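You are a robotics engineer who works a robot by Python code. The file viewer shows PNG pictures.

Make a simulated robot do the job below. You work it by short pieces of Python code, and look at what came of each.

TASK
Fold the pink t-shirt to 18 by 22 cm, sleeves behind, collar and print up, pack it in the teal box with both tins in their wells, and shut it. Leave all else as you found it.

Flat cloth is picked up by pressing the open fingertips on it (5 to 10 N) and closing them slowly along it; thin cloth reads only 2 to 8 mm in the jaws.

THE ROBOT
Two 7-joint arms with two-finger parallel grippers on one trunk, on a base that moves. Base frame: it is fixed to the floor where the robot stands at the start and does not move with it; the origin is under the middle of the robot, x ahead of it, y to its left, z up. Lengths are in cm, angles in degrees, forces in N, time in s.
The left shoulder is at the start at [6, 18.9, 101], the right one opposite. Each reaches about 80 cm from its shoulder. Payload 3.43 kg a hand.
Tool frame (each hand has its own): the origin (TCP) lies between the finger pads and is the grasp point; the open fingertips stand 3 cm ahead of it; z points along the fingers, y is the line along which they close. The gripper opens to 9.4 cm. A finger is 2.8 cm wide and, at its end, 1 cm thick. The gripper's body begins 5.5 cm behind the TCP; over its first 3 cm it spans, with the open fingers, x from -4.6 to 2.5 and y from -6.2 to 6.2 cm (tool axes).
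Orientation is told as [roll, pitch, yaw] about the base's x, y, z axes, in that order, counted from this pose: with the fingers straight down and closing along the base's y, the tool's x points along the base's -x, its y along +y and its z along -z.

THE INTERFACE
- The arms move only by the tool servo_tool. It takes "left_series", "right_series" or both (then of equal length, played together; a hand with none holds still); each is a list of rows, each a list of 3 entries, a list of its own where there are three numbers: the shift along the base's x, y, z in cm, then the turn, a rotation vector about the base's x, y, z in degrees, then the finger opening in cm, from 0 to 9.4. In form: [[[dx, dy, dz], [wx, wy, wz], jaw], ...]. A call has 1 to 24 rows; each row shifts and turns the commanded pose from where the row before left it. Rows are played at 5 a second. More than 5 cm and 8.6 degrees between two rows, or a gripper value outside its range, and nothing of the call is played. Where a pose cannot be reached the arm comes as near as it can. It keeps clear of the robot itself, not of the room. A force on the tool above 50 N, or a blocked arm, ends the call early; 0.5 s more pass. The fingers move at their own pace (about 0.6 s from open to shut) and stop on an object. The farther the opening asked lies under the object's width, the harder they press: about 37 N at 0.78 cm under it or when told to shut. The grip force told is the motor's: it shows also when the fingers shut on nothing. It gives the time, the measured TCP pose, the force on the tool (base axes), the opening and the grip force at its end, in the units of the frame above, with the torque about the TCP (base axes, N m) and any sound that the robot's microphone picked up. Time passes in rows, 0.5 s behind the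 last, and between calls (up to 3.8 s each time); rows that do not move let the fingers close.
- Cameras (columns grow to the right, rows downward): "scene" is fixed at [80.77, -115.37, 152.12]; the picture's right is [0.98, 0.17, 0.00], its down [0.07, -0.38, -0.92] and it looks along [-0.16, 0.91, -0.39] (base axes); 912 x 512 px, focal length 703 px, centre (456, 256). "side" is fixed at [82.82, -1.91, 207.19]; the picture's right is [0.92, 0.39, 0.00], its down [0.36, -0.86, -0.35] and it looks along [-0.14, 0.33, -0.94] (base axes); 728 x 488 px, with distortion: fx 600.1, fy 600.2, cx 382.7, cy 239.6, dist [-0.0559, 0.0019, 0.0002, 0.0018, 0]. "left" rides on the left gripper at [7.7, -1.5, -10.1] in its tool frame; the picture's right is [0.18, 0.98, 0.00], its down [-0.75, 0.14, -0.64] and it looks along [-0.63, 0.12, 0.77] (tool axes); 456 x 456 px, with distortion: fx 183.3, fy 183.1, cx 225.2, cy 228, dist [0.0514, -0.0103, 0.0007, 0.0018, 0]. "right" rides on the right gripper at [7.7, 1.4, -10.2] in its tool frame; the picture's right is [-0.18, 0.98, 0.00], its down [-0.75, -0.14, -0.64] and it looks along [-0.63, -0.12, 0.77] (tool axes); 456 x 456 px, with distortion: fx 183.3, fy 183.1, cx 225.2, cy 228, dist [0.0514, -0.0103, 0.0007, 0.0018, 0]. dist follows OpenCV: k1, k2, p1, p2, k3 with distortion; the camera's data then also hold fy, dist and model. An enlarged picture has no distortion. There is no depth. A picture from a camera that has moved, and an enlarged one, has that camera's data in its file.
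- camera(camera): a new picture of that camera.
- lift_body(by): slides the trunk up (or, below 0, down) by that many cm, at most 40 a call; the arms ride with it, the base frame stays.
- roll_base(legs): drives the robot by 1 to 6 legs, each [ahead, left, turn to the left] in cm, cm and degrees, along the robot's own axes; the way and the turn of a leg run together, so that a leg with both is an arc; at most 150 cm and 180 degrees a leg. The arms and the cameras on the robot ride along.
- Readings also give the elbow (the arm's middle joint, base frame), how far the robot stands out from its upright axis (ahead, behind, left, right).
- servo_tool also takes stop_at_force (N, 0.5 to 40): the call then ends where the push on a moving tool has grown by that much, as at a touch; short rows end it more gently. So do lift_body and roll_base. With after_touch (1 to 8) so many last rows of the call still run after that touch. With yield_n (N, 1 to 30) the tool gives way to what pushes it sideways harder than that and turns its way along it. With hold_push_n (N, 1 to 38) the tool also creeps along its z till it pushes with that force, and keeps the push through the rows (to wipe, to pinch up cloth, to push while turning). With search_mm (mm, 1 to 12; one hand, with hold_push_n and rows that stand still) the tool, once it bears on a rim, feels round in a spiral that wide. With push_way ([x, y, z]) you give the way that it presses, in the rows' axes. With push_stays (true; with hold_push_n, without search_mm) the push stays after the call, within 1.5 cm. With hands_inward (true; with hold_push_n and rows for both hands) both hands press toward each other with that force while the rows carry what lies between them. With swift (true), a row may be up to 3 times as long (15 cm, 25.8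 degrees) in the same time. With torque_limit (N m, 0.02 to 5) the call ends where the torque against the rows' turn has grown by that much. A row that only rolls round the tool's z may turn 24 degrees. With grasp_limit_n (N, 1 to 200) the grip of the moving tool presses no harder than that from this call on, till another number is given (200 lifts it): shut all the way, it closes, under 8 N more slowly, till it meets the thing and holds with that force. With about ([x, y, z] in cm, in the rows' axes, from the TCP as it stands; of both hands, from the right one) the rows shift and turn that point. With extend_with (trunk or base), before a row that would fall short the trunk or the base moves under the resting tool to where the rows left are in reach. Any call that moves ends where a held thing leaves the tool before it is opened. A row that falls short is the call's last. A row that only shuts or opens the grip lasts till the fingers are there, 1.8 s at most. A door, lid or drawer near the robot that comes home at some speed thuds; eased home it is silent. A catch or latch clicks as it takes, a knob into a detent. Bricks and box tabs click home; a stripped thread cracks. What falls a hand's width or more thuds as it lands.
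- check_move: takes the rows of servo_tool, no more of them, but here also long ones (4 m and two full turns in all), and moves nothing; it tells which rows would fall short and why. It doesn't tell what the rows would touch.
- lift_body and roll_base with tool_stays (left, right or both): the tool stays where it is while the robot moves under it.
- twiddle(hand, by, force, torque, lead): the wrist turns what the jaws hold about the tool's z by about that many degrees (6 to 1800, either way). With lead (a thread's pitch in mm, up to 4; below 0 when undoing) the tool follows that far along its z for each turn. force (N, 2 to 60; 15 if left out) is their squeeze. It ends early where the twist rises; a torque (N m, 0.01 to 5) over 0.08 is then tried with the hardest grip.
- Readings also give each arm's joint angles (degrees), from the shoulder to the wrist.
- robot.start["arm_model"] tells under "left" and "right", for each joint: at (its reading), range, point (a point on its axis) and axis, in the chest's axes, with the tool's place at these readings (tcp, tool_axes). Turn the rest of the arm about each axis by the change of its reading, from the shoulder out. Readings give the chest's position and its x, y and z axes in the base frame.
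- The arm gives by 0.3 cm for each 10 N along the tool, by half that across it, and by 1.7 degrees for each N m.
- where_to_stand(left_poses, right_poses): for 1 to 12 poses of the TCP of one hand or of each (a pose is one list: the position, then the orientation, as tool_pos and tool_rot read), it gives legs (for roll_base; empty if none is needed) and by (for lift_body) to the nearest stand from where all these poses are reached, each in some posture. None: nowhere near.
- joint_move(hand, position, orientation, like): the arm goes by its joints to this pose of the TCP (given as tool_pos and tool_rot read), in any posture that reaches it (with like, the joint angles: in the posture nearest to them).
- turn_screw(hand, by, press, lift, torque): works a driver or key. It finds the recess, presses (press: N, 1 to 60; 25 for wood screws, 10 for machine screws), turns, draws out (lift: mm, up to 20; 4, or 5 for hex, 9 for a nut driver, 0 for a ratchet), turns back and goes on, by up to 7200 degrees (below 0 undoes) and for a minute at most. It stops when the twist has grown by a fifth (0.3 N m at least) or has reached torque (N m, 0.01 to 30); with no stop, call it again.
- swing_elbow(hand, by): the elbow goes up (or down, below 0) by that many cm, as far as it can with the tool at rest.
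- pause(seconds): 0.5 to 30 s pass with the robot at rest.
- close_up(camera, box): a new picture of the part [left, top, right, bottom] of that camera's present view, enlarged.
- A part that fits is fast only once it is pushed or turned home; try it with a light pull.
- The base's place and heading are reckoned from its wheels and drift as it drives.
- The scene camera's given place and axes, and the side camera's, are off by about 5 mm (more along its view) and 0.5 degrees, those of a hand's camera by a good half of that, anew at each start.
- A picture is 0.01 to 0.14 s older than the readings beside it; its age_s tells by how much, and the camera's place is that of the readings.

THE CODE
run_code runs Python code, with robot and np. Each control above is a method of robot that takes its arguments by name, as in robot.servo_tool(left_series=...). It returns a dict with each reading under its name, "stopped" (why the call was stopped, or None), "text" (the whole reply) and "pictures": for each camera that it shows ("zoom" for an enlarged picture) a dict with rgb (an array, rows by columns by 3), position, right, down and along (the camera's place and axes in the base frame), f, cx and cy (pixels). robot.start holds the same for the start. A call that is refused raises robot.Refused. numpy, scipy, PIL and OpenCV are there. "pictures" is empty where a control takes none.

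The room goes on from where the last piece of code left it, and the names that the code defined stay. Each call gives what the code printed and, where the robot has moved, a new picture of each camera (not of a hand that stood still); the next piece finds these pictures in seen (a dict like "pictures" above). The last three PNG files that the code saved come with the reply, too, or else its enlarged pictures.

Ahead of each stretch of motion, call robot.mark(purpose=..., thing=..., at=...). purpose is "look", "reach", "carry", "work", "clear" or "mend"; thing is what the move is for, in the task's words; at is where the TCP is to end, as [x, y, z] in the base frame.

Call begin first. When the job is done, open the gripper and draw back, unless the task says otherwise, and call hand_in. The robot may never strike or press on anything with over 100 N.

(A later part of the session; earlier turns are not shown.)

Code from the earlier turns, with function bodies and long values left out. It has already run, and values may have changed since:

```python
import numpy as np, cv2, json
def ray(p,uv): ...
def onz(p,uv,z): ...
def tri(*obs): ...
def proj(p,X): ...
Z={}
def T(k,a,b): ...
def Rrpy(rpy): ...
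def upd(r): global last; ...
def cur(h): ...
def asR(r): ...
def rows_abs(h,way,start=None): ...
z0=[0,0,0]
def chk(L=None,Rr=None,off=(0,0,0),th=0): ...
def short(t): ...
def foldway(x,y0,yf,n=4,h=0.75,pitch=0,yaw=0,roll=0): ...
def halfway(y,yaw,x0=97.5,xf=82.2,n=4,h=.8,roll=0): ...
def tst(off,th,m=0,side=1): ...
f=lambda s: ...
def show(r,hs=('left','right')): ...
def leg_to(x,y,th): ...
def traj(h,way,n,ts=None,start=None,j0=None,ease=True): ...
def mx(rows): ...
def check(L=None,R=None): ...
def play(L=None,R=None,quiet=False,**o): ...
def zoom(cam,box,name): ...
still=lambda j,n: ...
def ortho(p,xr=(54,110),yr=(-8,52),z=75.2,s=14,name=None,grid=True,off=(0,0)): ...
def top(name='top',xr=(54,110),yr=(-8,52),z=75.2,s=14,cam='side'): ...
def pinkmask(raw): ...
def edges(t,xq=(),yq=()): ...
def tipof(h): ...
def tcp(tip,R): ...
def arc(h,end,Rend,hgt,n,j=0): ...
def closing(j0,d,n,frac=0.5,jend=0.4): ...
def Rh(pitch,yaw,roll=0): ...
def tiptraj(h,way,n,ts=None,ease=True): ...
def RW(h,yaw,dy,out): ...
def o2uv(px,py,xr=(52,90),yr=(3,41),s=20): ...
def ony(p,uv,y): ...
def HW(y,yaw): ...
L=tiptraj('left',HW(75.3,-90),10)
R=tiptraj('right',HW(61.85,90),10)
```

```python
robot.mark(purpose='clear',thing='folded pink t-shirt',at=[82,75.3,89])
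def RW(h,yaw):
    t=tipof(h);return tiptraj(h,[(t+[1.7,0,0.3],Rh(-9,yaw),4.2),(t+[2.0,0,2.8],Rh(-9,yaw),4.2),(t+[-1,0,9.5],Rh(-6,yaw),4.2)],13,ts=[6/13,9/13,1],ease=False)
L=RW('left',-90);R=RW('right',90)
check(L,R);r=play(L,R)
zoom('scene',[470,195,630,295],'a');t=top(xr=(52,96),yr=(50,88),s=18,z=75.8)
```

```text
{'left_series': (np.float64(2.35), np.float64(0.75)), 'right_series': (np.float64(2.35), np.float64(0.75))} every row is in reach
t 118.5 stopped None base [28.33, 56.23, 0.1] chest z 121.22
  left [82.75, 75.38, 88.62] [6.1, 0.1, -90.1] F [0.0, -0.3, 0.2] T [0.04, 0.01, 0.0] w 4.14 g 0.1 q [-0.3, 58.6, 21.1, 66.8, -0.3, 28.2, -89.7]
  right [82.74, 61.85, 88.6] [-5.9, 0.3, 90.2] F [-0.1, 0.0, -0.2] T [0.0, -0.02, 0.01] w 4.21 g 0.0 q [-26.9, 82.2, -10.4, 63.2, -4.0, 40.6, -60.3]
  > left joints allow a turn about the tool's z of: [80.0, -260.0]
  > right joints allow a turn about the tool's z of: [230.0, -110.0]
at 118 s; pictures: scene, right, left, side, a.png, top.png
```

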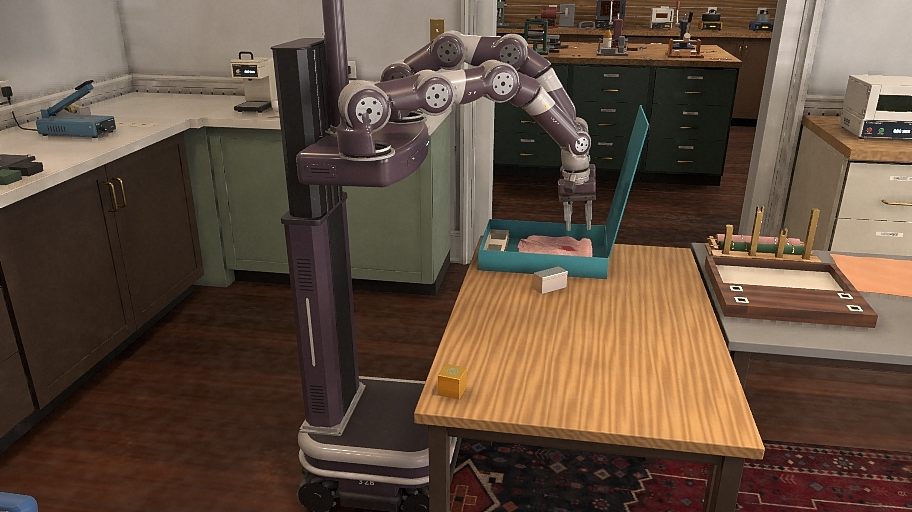

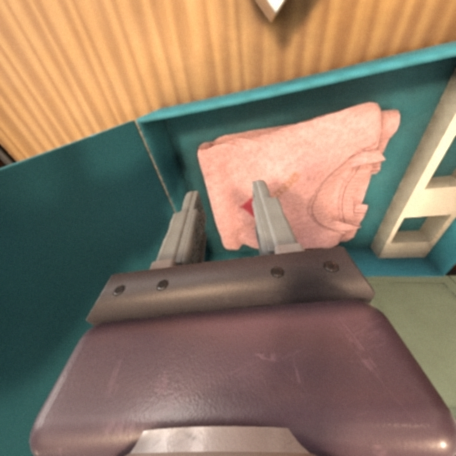

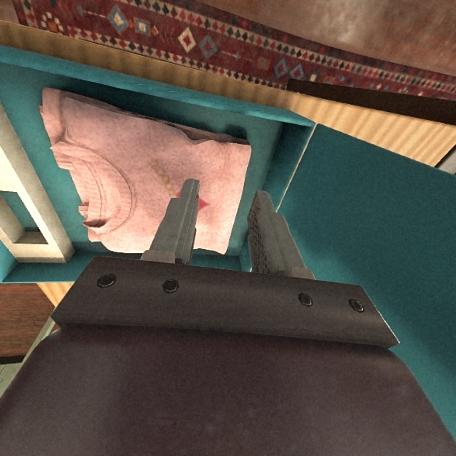

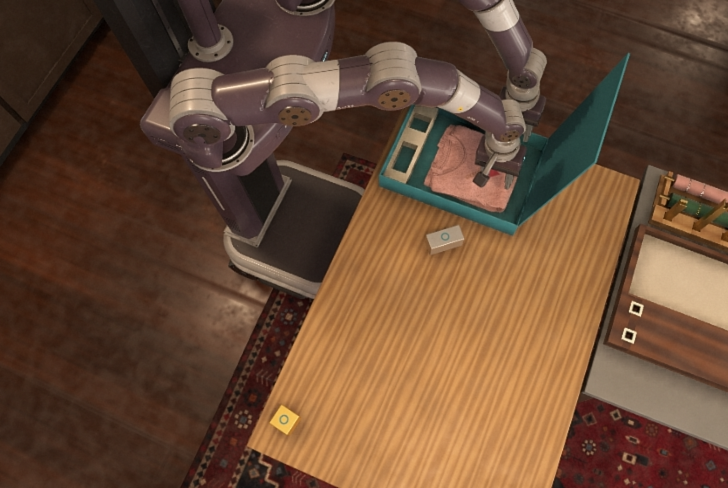

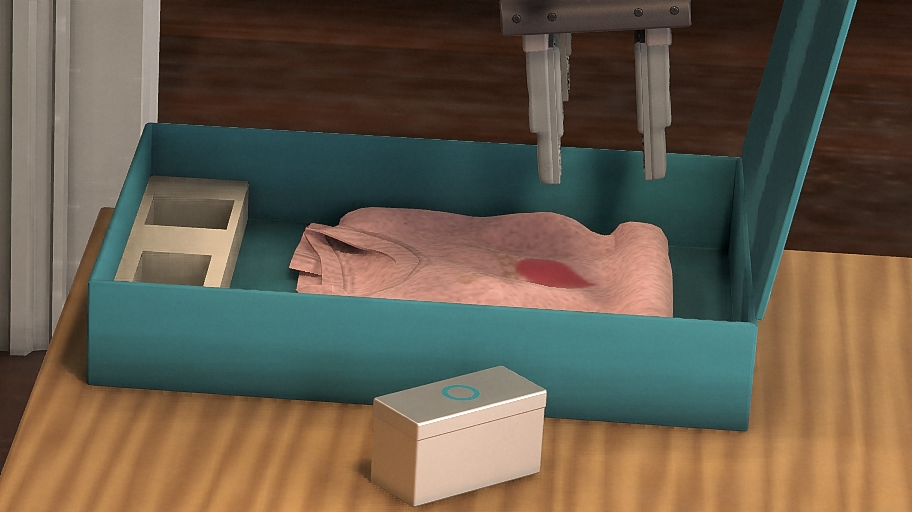

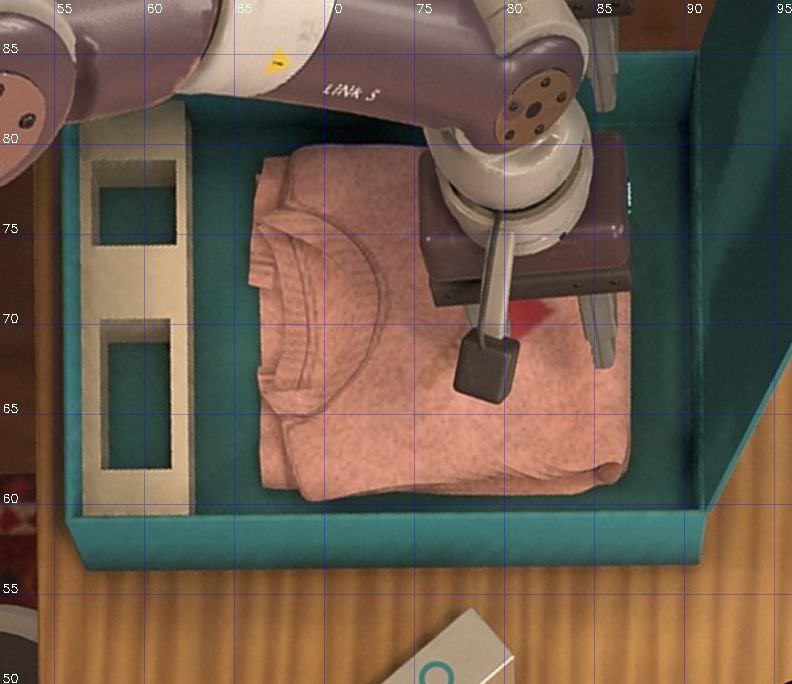

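```python
zoom('left',[30,60,270,270],'b');zoom('right',[180,80,420,270],'c');zoom('side',[415,110,535,225],'d')
```

```text
at 118 s; pictures: b.png, c.png, d.png
```

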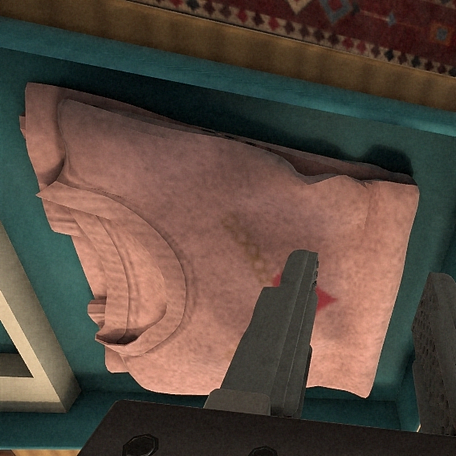

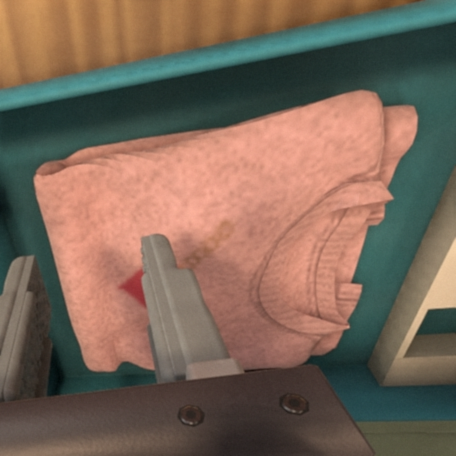

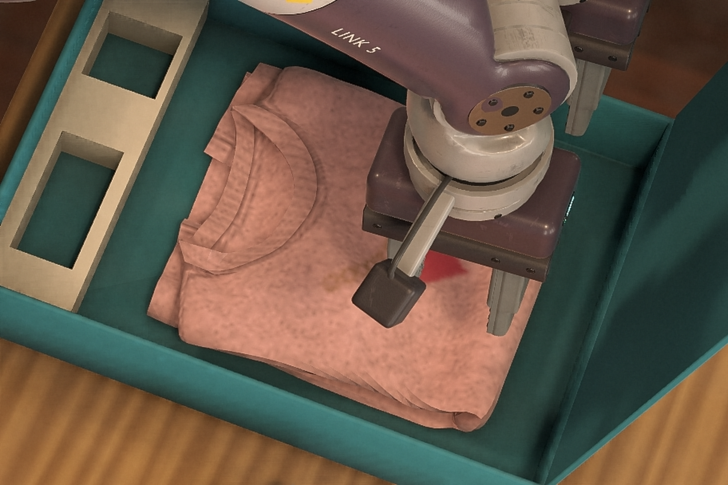

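```python
b,c,d,a=Z['b'],Z['c'],Z['d'],Z['a']
print('collar tip L',tri((b,(36,195)),(c,(350,326))),tri((d,(232,108)),(a,(306,228))))
print('collar tip R',tri((b,(95,338)),(c,(394,198))))
print('fold L corner',tri((b,(417,186)),(c,(88,368))))
print('fold R corner',tri((b,(366,397)),(c,(35,177))))
print('shoulder R',tri((b,(145,388)),(c,(372,93))), tri((c,(372,93)),(d,(184,340))))
print('shoulder L',tri((b,(63,101)),(d,(285,69))))
print('hem L',onz(b,(28,84),75.4),'hem R',onz(c,(414,107),75.4), 'hem mid L', onz(b,(20,118),75.4))
print('side: hem L',onz(d,(261,63),75.9),'hem R',onz(d,(148,314),75.9))
for z in (76,77,78): print(z,'L edge',onz(b,(150,118),z)[:2],onz(b,(63,101),z)[:2],'R edge',onz(c,(360,91),z)[:2],'side R',onz(d,(195,344),z)[:2],'side L',onz(d,(300,67),z)[:2])
```

```text
collar tip L (array([66.52, 73.84, 76.96]), [0.3404918596502127, 0.3404918596502071]) (array([66.61, 74.68, 77.4 ]), [0.28815802727108, 0.2881580272710931])
collar tip R (array([66.87, 64.24, 77.28]), [0.29404213550446834, 0.2940421355044448])
fold L corner (array([86.83, 77.22, 76.35]), [0.0601182889873082, 0.06011828898732277])
fold R corner (array([86.6 , 59.93, 77.94]), [0.008775132552163861, 0.008775132552180664])
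shoulder R (array([69.07, 58.93, 76.91]), [0.45434078835413344, 0.4543407883541282]) (array([70.  , 58.84, 78.18]), [0.2876226117869634, 0.28762261178695286])
shoulder L (array([68.86, 78.54, 77.09]), [0.04124241107092731, 0.04124241107094265])
hem L [66.67 78.63 75.4 ] hem R [66.65 60.19 75.4 ] hem mid L [65.76 77.04 75.4 ]
side: hem L [67.22 79.13 75.9 ] hem R [67.1  60.93 75.9 ]
76 L edge [72.19 78.23] [68.33 78.29] R edge [69.71 58.89] side R [70.3  60.16] side L [69.49 79.72]
77 L edge [72.55 78.45] [68.85 78.5 ] R edge [70.18 58.68] side R [70.39 59.68] side L [69.59 79.1 ]
78 L edge [72.9  78.66] [69.38 78.71] R edge [70.64 58.47] side R [70.49 59.21] side L [69.69 78.47]
at 118 s; pictures: none, as the robot has not moved
```

```python
R=traj('right',[((76,45,90),[0,0,62],5),((66,14,89),[0,0,15],6.5),((60.0,-2.8,85),[0,0,-8.8],6.5)],22,ts=[.3,.72,1])
check(None,R)
robot.mark(purpose='reach',thing='yellow tin',at=[60,-2.8,80.4])
r=play(None,R)
zoom('side',[415,110,535,225],'d');t=top(xr=(60,94),yr=(55,85),s=22,z=76.8);zoom('right',[120,60,330,270],'c')
```

```text
{'right_series': (np.float64(4.21), np.float64(5.74))} every row is in reach
t 123.2 stopped None base [28.33, 56.24, 0.1] chest z 121.2
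  right [60.0, -2.89, 84.97] [0.6, 0.2, -9.0] F [0.1, 0.1, 0.0] T [-0.02, 0.01, 0.0] w 6.3 g 0.2 q [56.4, 74.8, -0.1, 73.4, -0.8, 32.9, -46.5]
  > right joints allow a turn about the tool's z of: [220.0, -120.0]
at 123 s; pictures: scene, right, side, d.png, top.png, c.png
```

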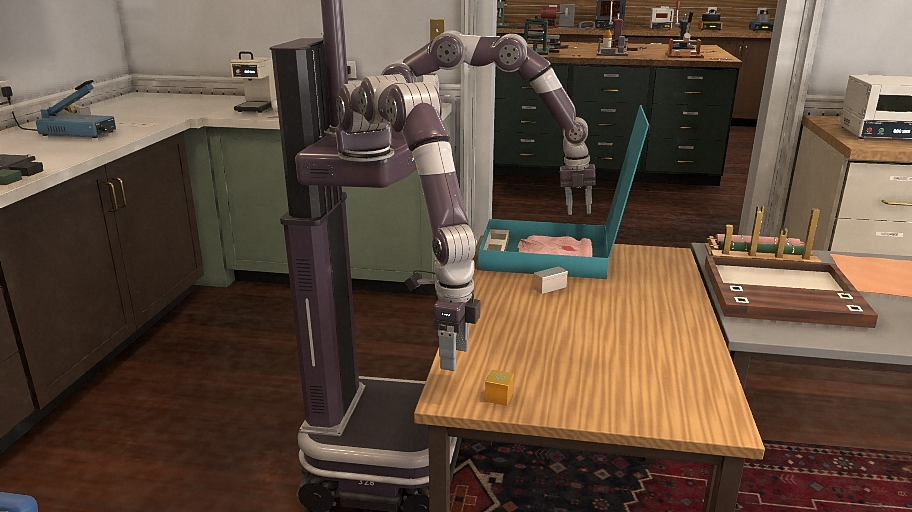

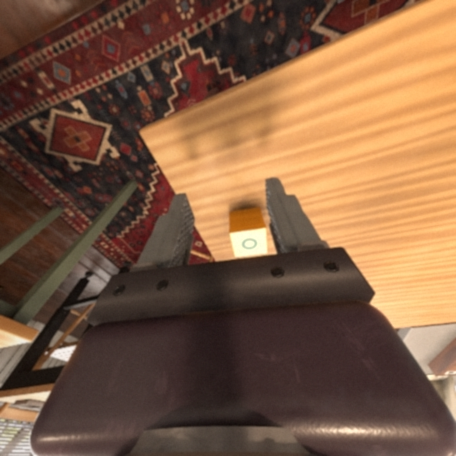

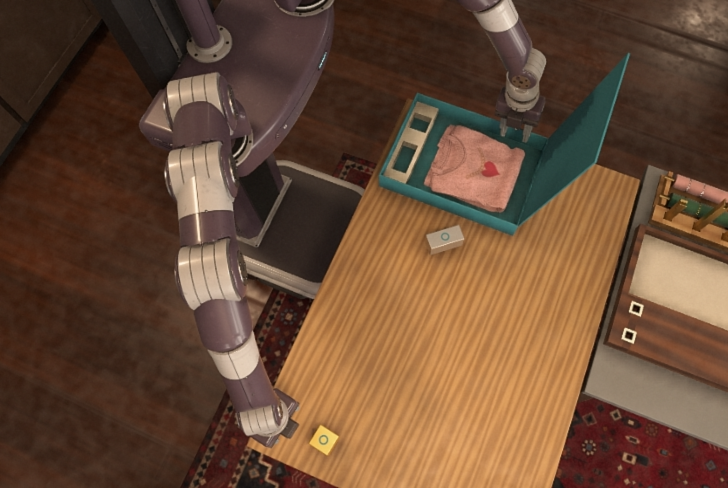

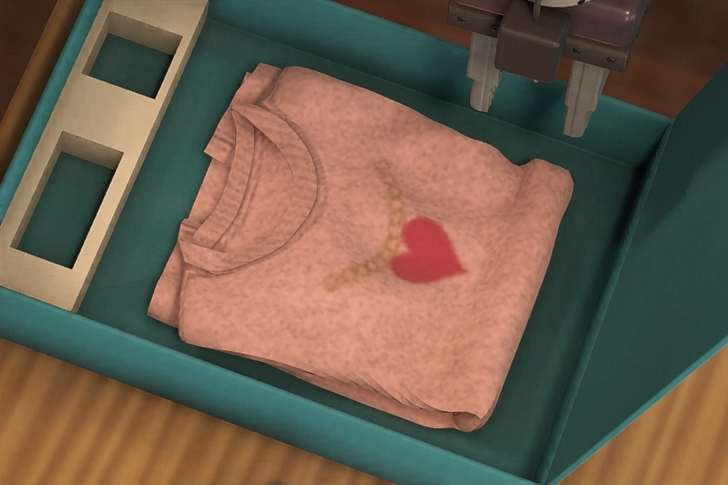

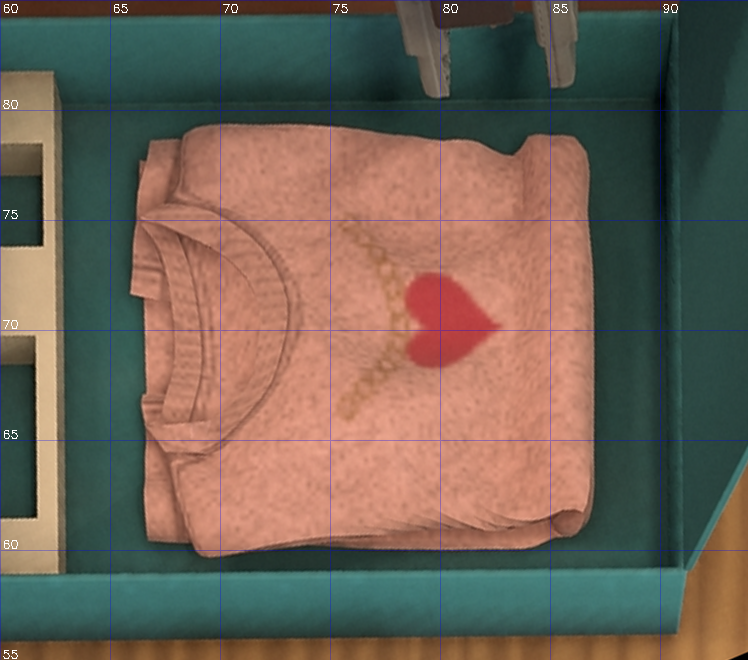

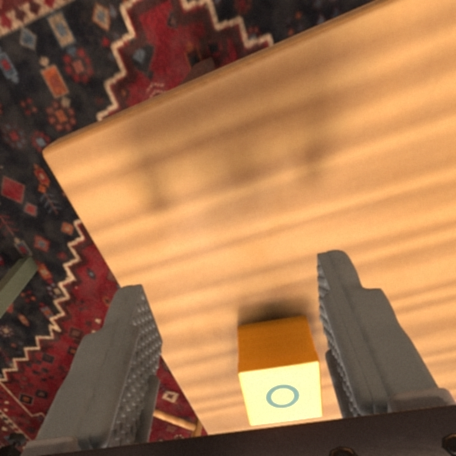

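```python
print(r['text'])
zoom('side',[275,405,375,475],'yt');zoom('scene',[430,345,582,430],'yt_s');zoom('right',[205,180,295,270],'c')
```

```text
time_s: 123.2
left_tool_pos: [82.69, 75.21, 88.68]
left_tool_rot: [6.1, 0.2, -90.1]
left_contact_force: [0.0, -0.2, 0.0]
left_wrist_torque: [0.03, 0.0, 0.0]
left_grip_width: 4.14
left_finger_force: 0.1
left_joint angles: [-0.2, 58.7, 21.0, 66.6, -0.2, 28.4, -89.8]
left_elbow: [64.2, 75.3, 128.6]
right_tool_pos: [60.0, -2.89, 84.97]
right_tool_rot: [0.6, 0.2, -9.0]
right_contact_force: [0.1, 0.1, 0.0]
right_wrist_torque: [-0.02, 0.01, 0.0]
right_grip_width: 6.3
right_finger_force: 0.2
right_joint angles: [56.4, 74.8, -0.1, 73.4, -0.8, 32.9, -46.5]
right_elbow: [52.01, 11.4, 126.0]
right joints allow a turn about the tool's z of: [220.0, -120.0]
trunk travel left (down, up): [-78.2, 20.8]
robot x, y, heading: [28.33, 56.24, 0.1]
stands out: [59.0, 27.0, 29.0, 65.0]
chest position: [26.67, 56.29, 121.2]
chest axes: [[0.9999, 0.0024, 0.0145], [-0.0024, 1.0, 0.0014], [-0.0145, -0.0014, 0.9999]]
at 123 s; pictures: yt.png, yt_s.png, c.png
```

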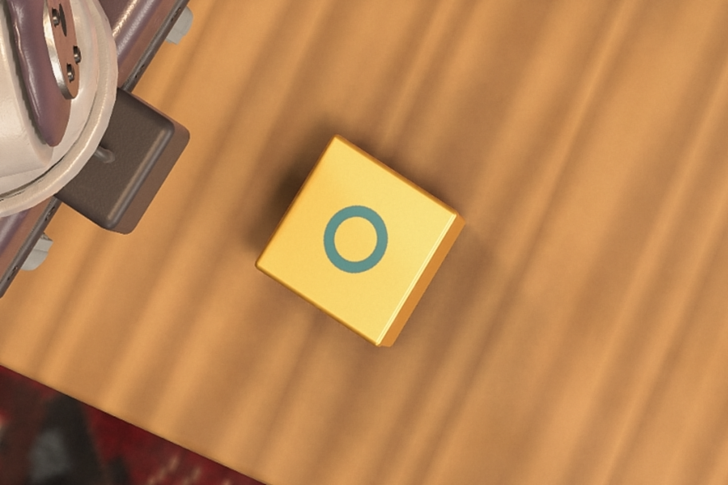

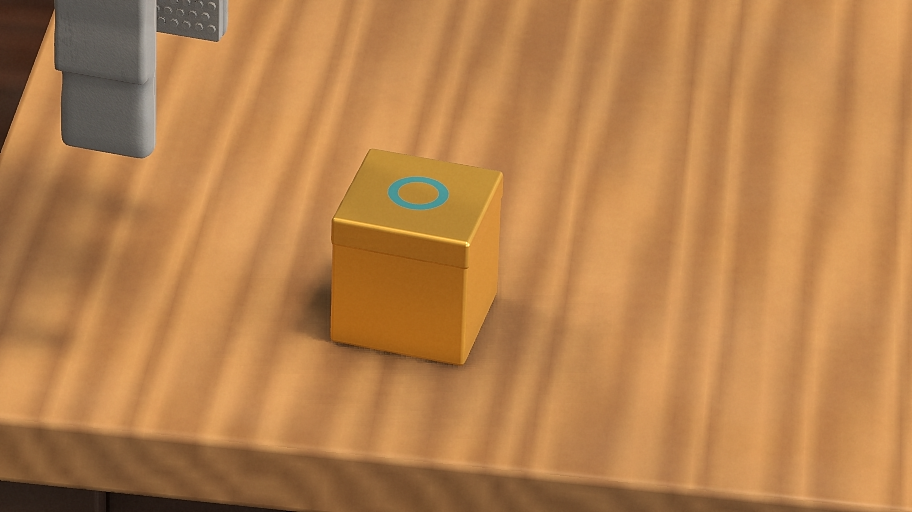

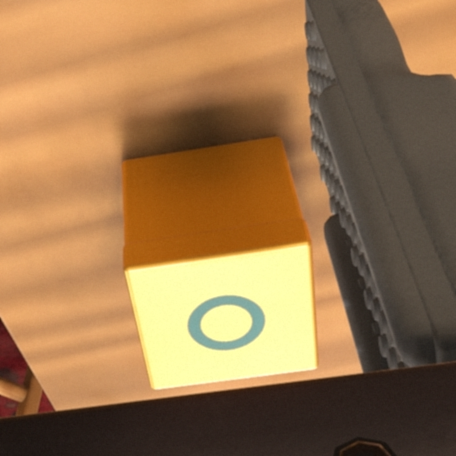

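```python
yt=np.array([T('yt',(336,133),(370,149)),T('yt',(459,213),(503,172)),T('yt',(378,346),(468,245)),T('yt',(255,266),(332,219))])
print(yt,yt.mean(0));e=np.roll(yt,-1,0)-yt;print(np.linalg.norm(e,axis=1),np.degrees(np.arctan2(e[:,1],e[:,0])))
for z in (78.9,79.1,79.3):
    q=np.array([onz(Z['c'],p,z) for p in [(125,268),(311,241),(317,369),(151,390)]]);e=np.roll(q,-1,0)-q
    print(z,q.mean(0),np.linalg.norm(e,axis=1),np.degrees(np.arctan2(e[:,1],e[:,0])))
print('bottom',onz(Z['c'],(123,160),74.5),onz(Z['c'],(280,136),74.5))
print('finger',tri((Z['yt_s'],(105,153)),(Z['yt'],(33,262))),tipof('right')+cur('right')[1].apply([0,-4.15,0]))
check(None,[((68.8,-3.3,84),[0,0,-9.5],6.5),((68.8,-3.3,80.3),[0,0,-9.5],6.5)])
```

```text
[[67.68  0.33 79.38]
 [72.04 -0.31 79.41]
 [71.38 -4.67 79.42]
 [67.06 -4.06 79.48]] [69.54 -2.18 79.42]
[4.41 4.41 4.36 4.44] [ -8.39 -98.57 172.01  81.98]
78.9 [68.77 -2.8  78.9 ] [4.3  4.35 4.32 4.33] [ 80.81  -9.46 -99.53 170.32]
79.1 [68.57 -2.77 79.1 ] [4.25 4.3  4.27 4.28] [ 80.81  -9.46 -99.53 170.32]
79.3 [68.37 -2.74 79.3 ] [4.2  4.25 4.22 4.22] [ 80.81  -9.46 -99.53 170.32]
bottom [66.3  -4.49 74.5 ] [66.99 -0.34 74.5 ]
finger (array([60.88, -6.49, 82.57]), [0.8782064143798359, 0.878206414379839]) [59.35 -6.96 81.93]
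{'right_series': (np.float64(8.86), np.float64(0.81))} every row is in reach
at 123 s; pictures: scene, side
```

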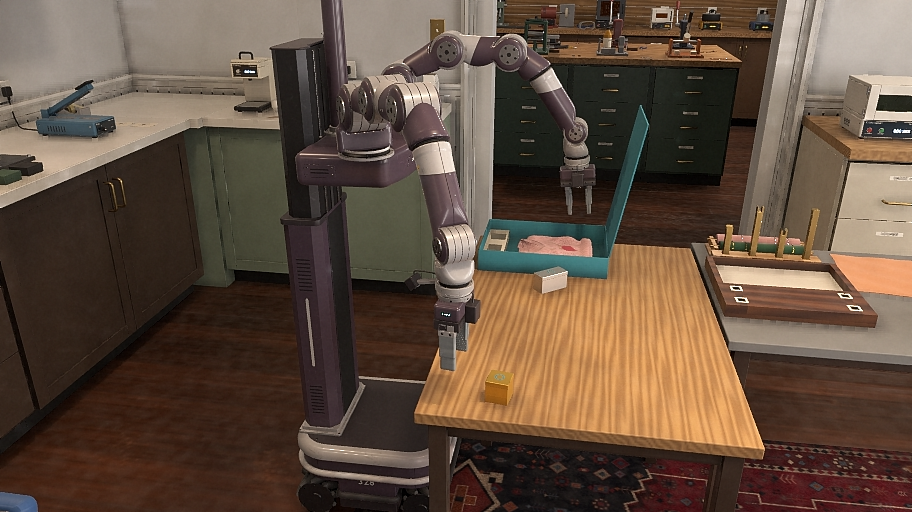

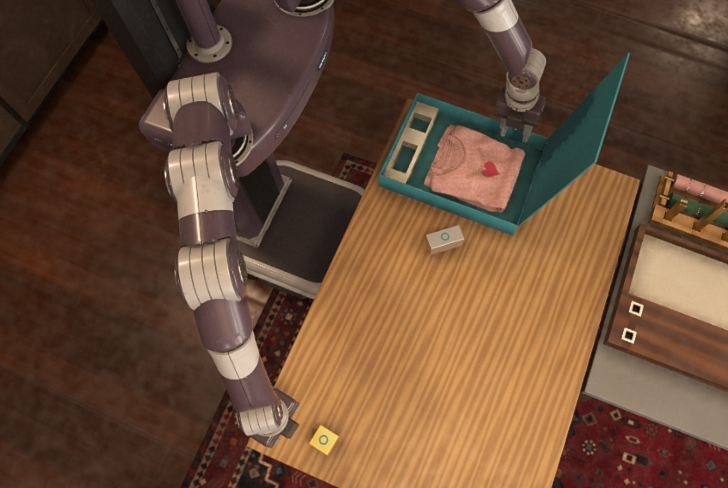

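```python
L=traj('left',[((75,68,88),[0,0,-40],7.5),((70.4,63.2,84.3),z0,9.4)],15)
R=traj('right',[((68.85,-2.8,83.3),[0,0,-9.3],6.5)],15)
check(L,R)
robot.mark(purpose='mend',thing='folded pink t-shirt: right shoulder edge',at=[70.4,63.2,79])
r=play(L,R)
zoom('left',[90,80,330,320],'b');zoom('right',[150,100,300,250],'c');zoom('side',[415,130,535,225],'d')
```

```text
{'left_series': (np.float64(1.58), np.float64(7.24)), 'right_series': (np.float64(0.72), np.float64(0.06))} every row is in reach
t 127.3 stopped None base [28.33, 56.23, 0.1] chest z 121.2
  left [70.44, 63.28, 84.26] [0.2, -0.2, -0.2] F [0.2, -0.2, 0.2] T [0.03, 0.02, -0.01] w 9.13 g 0.1 q [-17.9, 52.0, 31.9, 80.3, 0.2, 16.4, 17.4]
  right [68.83, -2.69, 83.4] [-0.4, -0.2, -9.0] F [-0.1, 0.2, -0.1] T [-0.02, -0.02, 0.01] w 6.3 g 0.2 q [48.3, 88.9, -5.9, 51.8, -1.2, 45.3, -38.3]
  > left joints allow a turn about the tool's z of: [190.0, -150.0]
  > right joints allow a turn about the tool's z of: [210.0, -130.0]
at 127 s; pictures: scene, right, left, side, b.png, c.png, d.png
```

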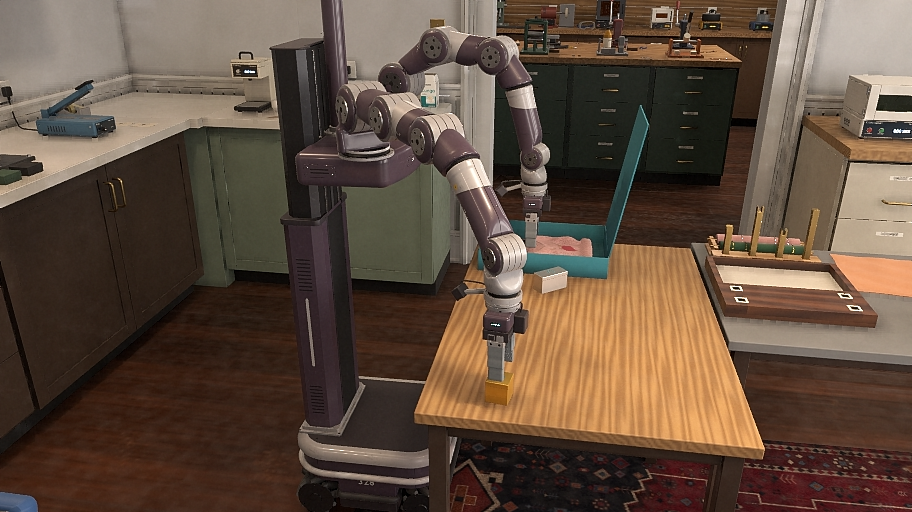

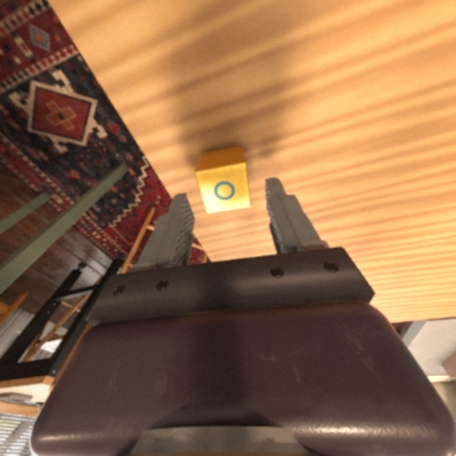

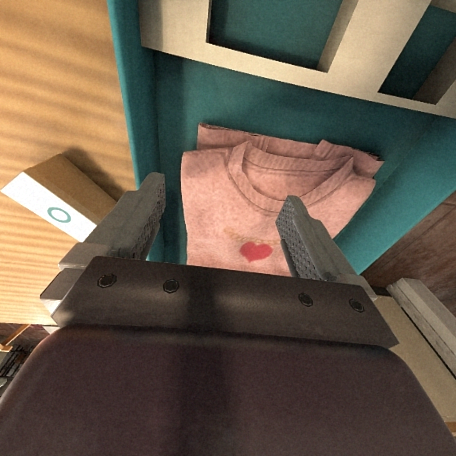

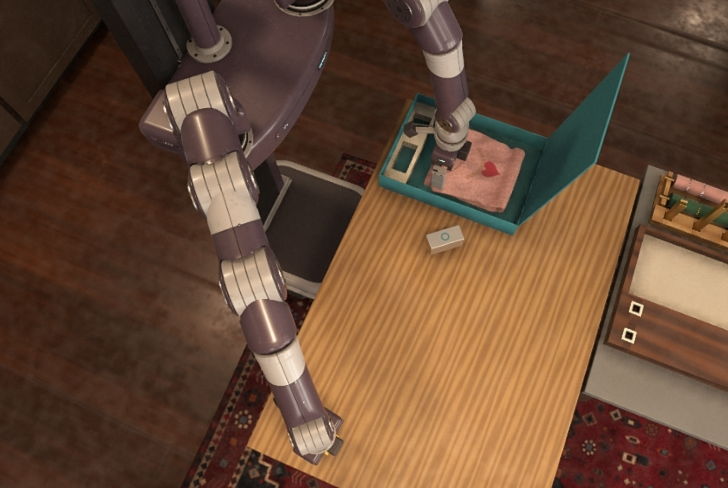

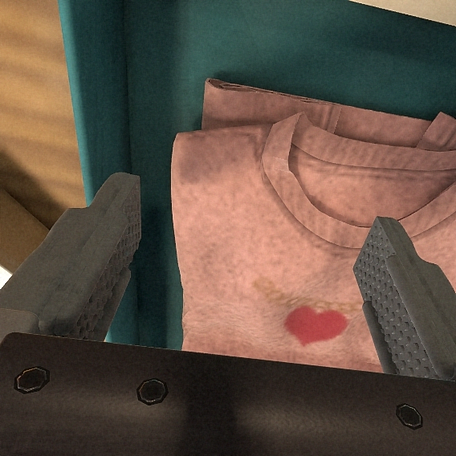

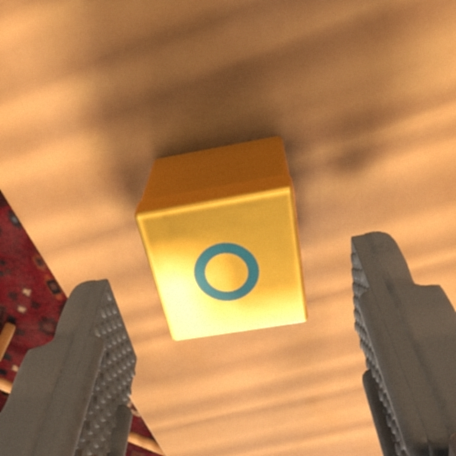

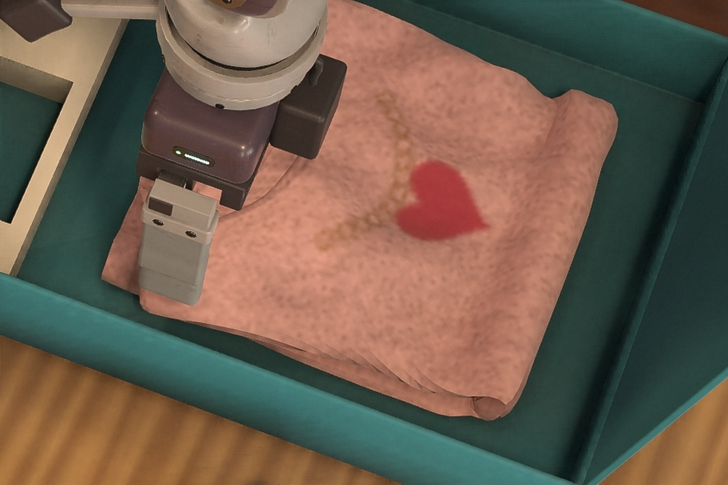

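```python
b=Z['b'];sl=seen['left'];Lwell=sl
print('wall top',onz(b,(57,0),80.2),onz(b,(87,205),80.2),'wall foot',onz(b,(128,40),74.9),onz(b,(135,160),74.9))
for z in (76.5,77,77.5): print(z,'edge',onz(b,(174,140),z),onz(b,(172,200),z),onz(b,(181,280),z),'left sh',onz(sl,(376,183),z))
print('hem R',onz(b,(205,82),75.4),'hem L',onz(sl,(383,161),75.4))
print('pad tips',proj(b,[tipof('left')+cur('left')[1].apply([-1.4,s*9.13/2,0]) for s in (-1,1)]))
q=np.array([onz(Z['c'],p,78.85) for p in [(137,213),(292,185),(306,321),(173,340)]]);e=np.roll(q,-1,0)-q
print('tin',q.mean(0),np.linalg.norm(e,axis=1),np.degrees(np.arctan2(e[:,1],e[:,0])))
print('well corners',[onz(sl,p,77.1) for p in [(206,43),(327,72),(378,93),(436,104),(142,47)]])
```

```text
wall top [64.33 55.72 80.2 ] [71.61 55.77 80.2 ] wall foot [65.86 56.41 74.9 ] [71.54 56.52 74.9 ]
76.5 edge [69.43 58.89 76.5 ] [72.76 58.89 76.5 ] [78.54 59.65 76.5 ] left sh [68.81 78.78 76.5 ]
77 edge [69.24 58.97 77.  ] [72.48 58.97 77.  ] [78.1  59.71 77.  ] left sh [68.64 78.31 77.  ]
77.5 edge [69.05 59.05 77.5 ] [72.2  59.05 77.5 ] [77.66 59.77 77.5 ] left sh [68.47 77.83 77.5 ]
hem R [66.83 60.07 75.4 ] hem L [66.92 78.8  75.4 ]
pad tips [[148.83 171.65]
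 [371.88 210.54]]
tin [68.89 -2.85 78.85] [4.24 4.33 4.27 4.29] [ 81.01  -9.63 -99.52 169.96]
well corners [array([61.74, 60.33, 77.1 ]), array([61.67, 68.88, 77.1 ]), array([62.15, 73.21, 77.1 ]), array([62.07, 77.95, 77.1 ]), array([62.72, 56.22, 77.1 ])]
at 127 s; pictures: none, as the robot has not moved
```

```python
L=tiptraj('left',[((70.7,63.25,76.1),z0,9.4)],6)
r=play(L,None,stop_at_force=6)
t=tipof('left')
L=tiptraj('left',[(t+[0,1.55,0],z0,6.0)],7,ease=False)
r=play(L,None)
zoom('left',[90,80,390,320],'b');zoom('side',[415,130,535,225],'d');zoom('scene',[470,195,630,295],'a')
```

```text
t 130.1 stopped None base [28.33, 56.23, 0.1] chest z 121.2
  left [70.74, 63.28, 79.16] [-0.1, 0.0, 0.1] F [0.1, -0.3, 0.1] T [0.05, 0.02, -0.01] w 9.13 g 0.0 q [-17.6, 61.8, 31.2, 72.8, 1.7, 14.9, 15.9]
  > left joints allow a turn about the tool's z of: [190.0, -150.0]
t 131.8 stopped None base [28.33, 56.23, 0.1] chest z 121.2
  left [70.68, 64.82, 79.07] [-0.2, 0.0, 0.0] F [-0.2, -0.7, 0.4] T [0.05, -0.03, -0.01] w 5.93 g 0.7 q [-15.4, 61.3, 31.9, 73.6, 2.0, 13.9, 13.3]
  > left joints allow a turn about the tool's z of: [180.0, -150.0]
at 132 s; pictures: scene, left, side, b.png, d.png, a.png
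```

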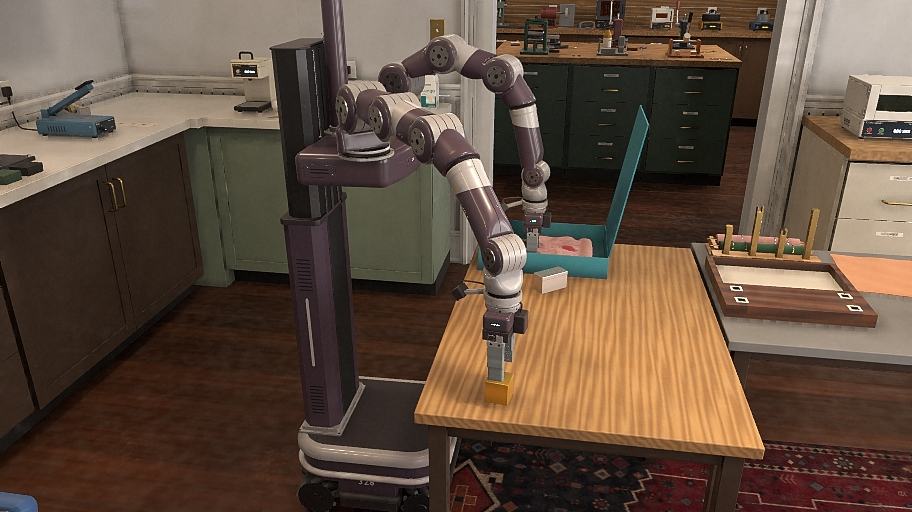

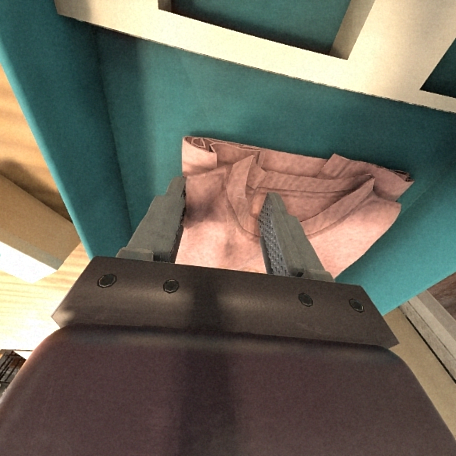

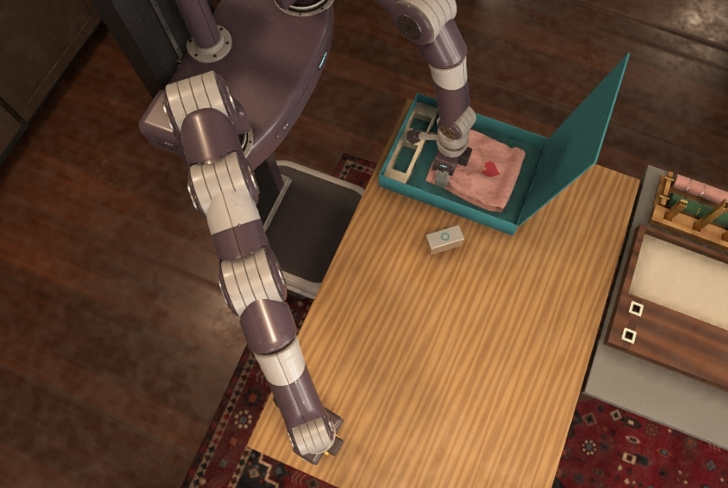

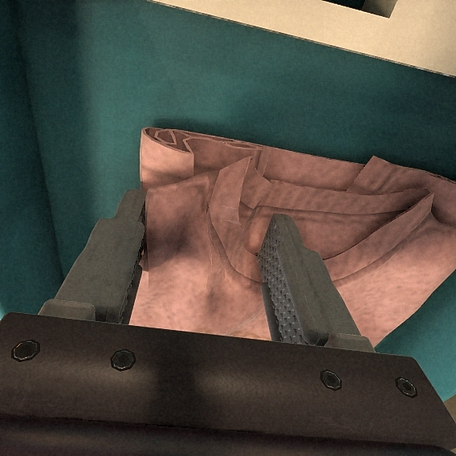

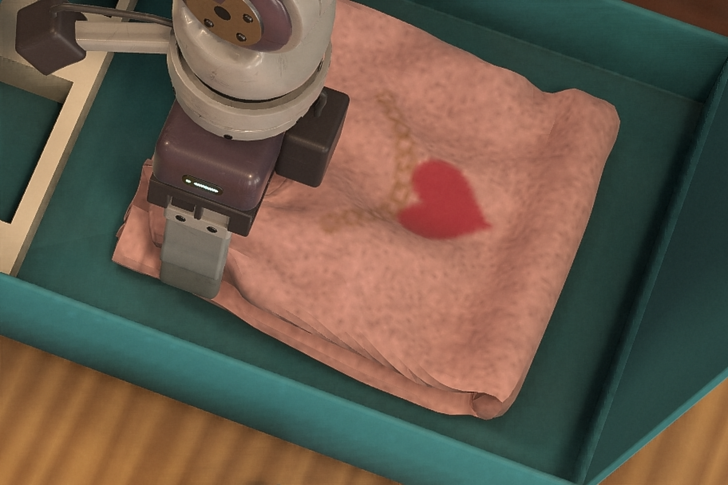

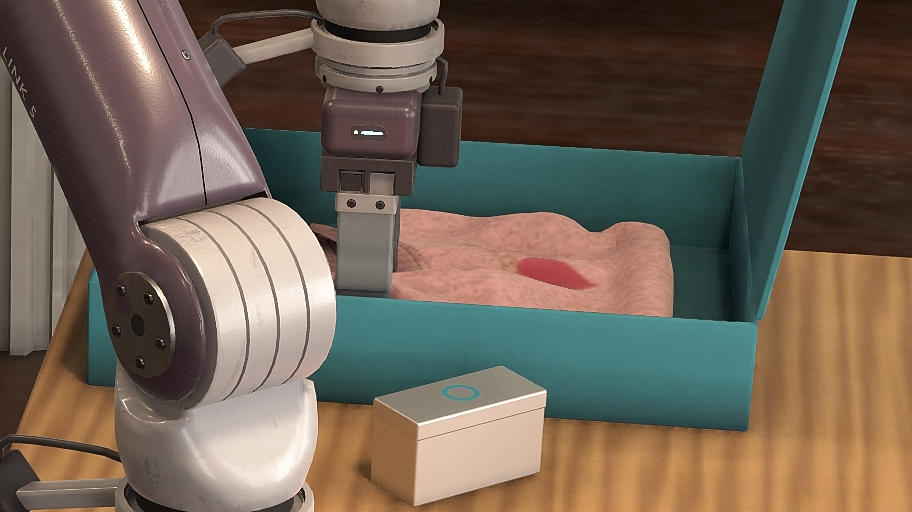

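```python
t=tipof('left')
L=tiptraj('left',[(t+[0,-0.3,0.8],z0,6.6),(t+[0,-0.5,4],z0,6.8),(t+[1.5,-3,9.5],[0,0,-10],9.4)],9,ts=[.25,.55,1],ease=False)
robot.mark(purpose='reach',thing='white tin',at=[76.2,48.1,80.1])
r=play(L,None)
zoom('left',[130,90,400,300],'b');zoom('side',[415,110,535,225],'d');t=top(xr=(60,94),yr=(55,85),s=22,z=76.8)
```

```text
t 134.2 stopped None base [28.33, 56.23, 0.1] chest z 121.2
  left [72.18, 61.78, 88.66] [0.3, -0.2, -10.0] F [0.0, 0.1, -0.1] T [-0.02, 0.01, -0.02] w 9.36 g 0.1 q [-19.0, 47.8, 28.9, 80.8, 0.1, 23.1, 8.8]
  > left joints allow a turn about the tool's z of: [180.0, -160.0]
at 134 s; pictures: scene, left, side, b.png, d.png, top.png
```

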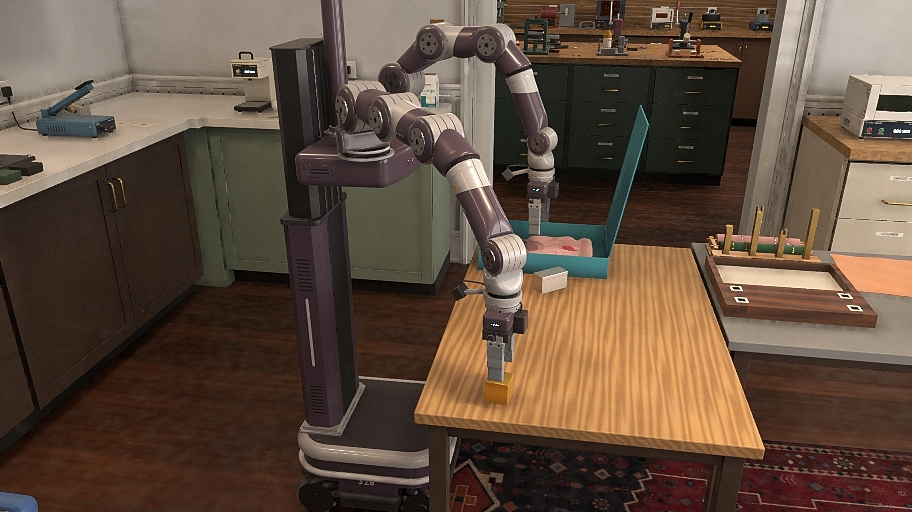

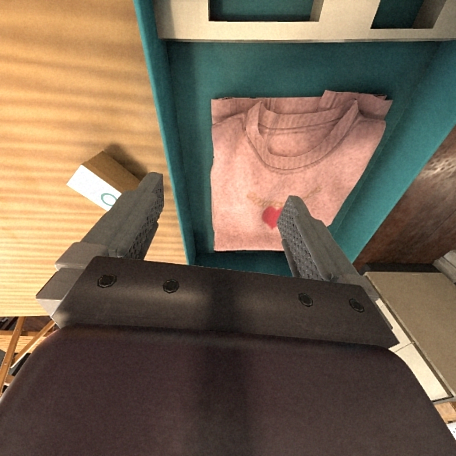

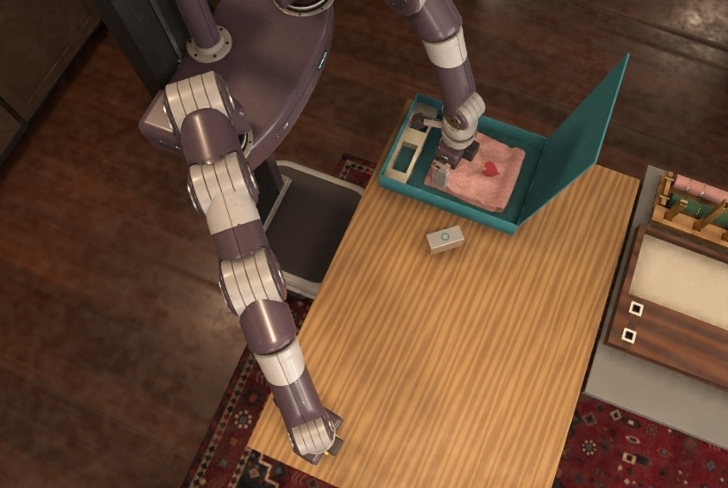

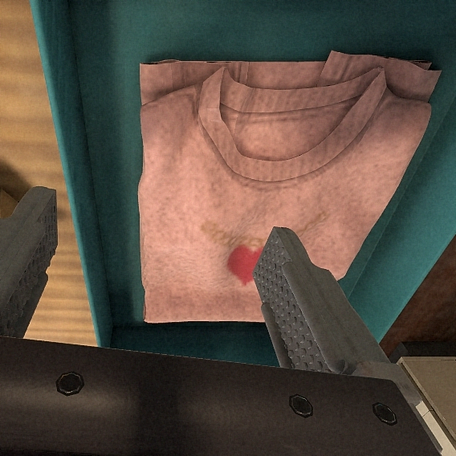

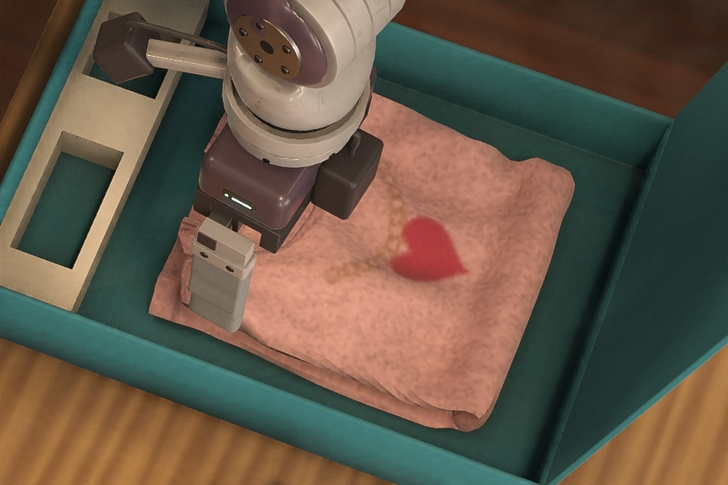

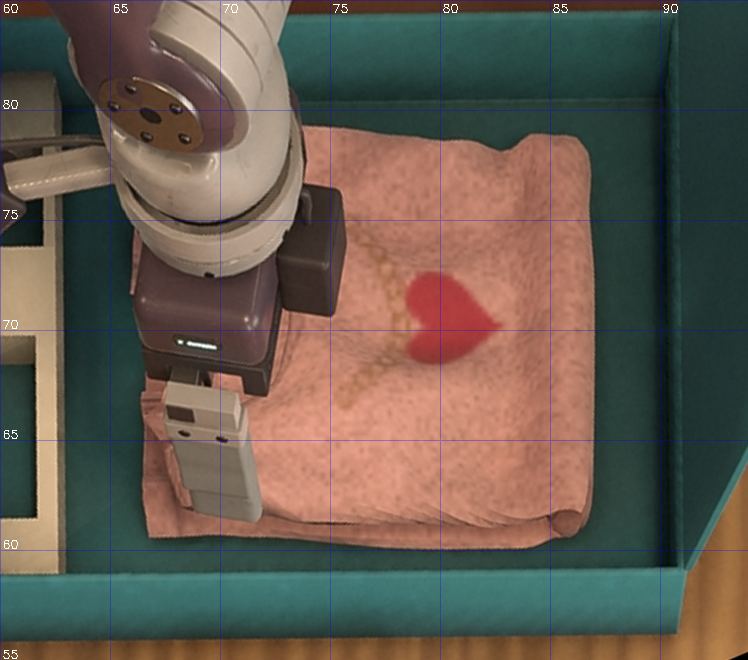

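```python
b=Z['b']
print('hem',onz(b,(140,64),75.4),onz(b,(441,71),75.4),'flap corner',onz(b,(331,51),75.9),'shoulders',onz(b,(141,110),77),onz(b,(431,108),77),'fold',onz(b,(146,321),76.2),onz(b,(260,322),76.2))
L=traj('left',[((75,52,87.5),[0,0,-38],9.4),((76.2,48.1,84),[0,0,-49.5],9.4)],9)
check(L,None);r=play(L,None)
zoom('left',[120,80,340,300],'b');zoom('right',[150,100,300,250],'c')
```

```text
hem [66.7  60.32 75.4 ] [66.85 78.88 75.4 ] flap corner [65.89 71.51 75.9 ] shoulders [68.87 60.39 77.  ] [68.57 78.18 77.  ] fold [88.58 60.18 76.2 ] [88.66 72.   76.2 ]
{'left_series': (np.float64(2.52), np.float64(5.85))} every row is in reach
t 136.6 stopped None base [28.33, 56.23, 0.1] chest z 121.21
  left [76.26, 48.16, 83.95] [0.0, 0.1, -49.5] F [0.3, -0.1, 0.4] T [0.02, 0.05, -0.01] w 9.36 g 0.0 q [-32.1, 74.1, 14.8, 51.5, 0.7, 40.3, -18.2]
  > left joints allow a turn about the tool's z of: [150.0, -190.0]
at 137 s; pictures: scene, left, side, b.png, c.png
```

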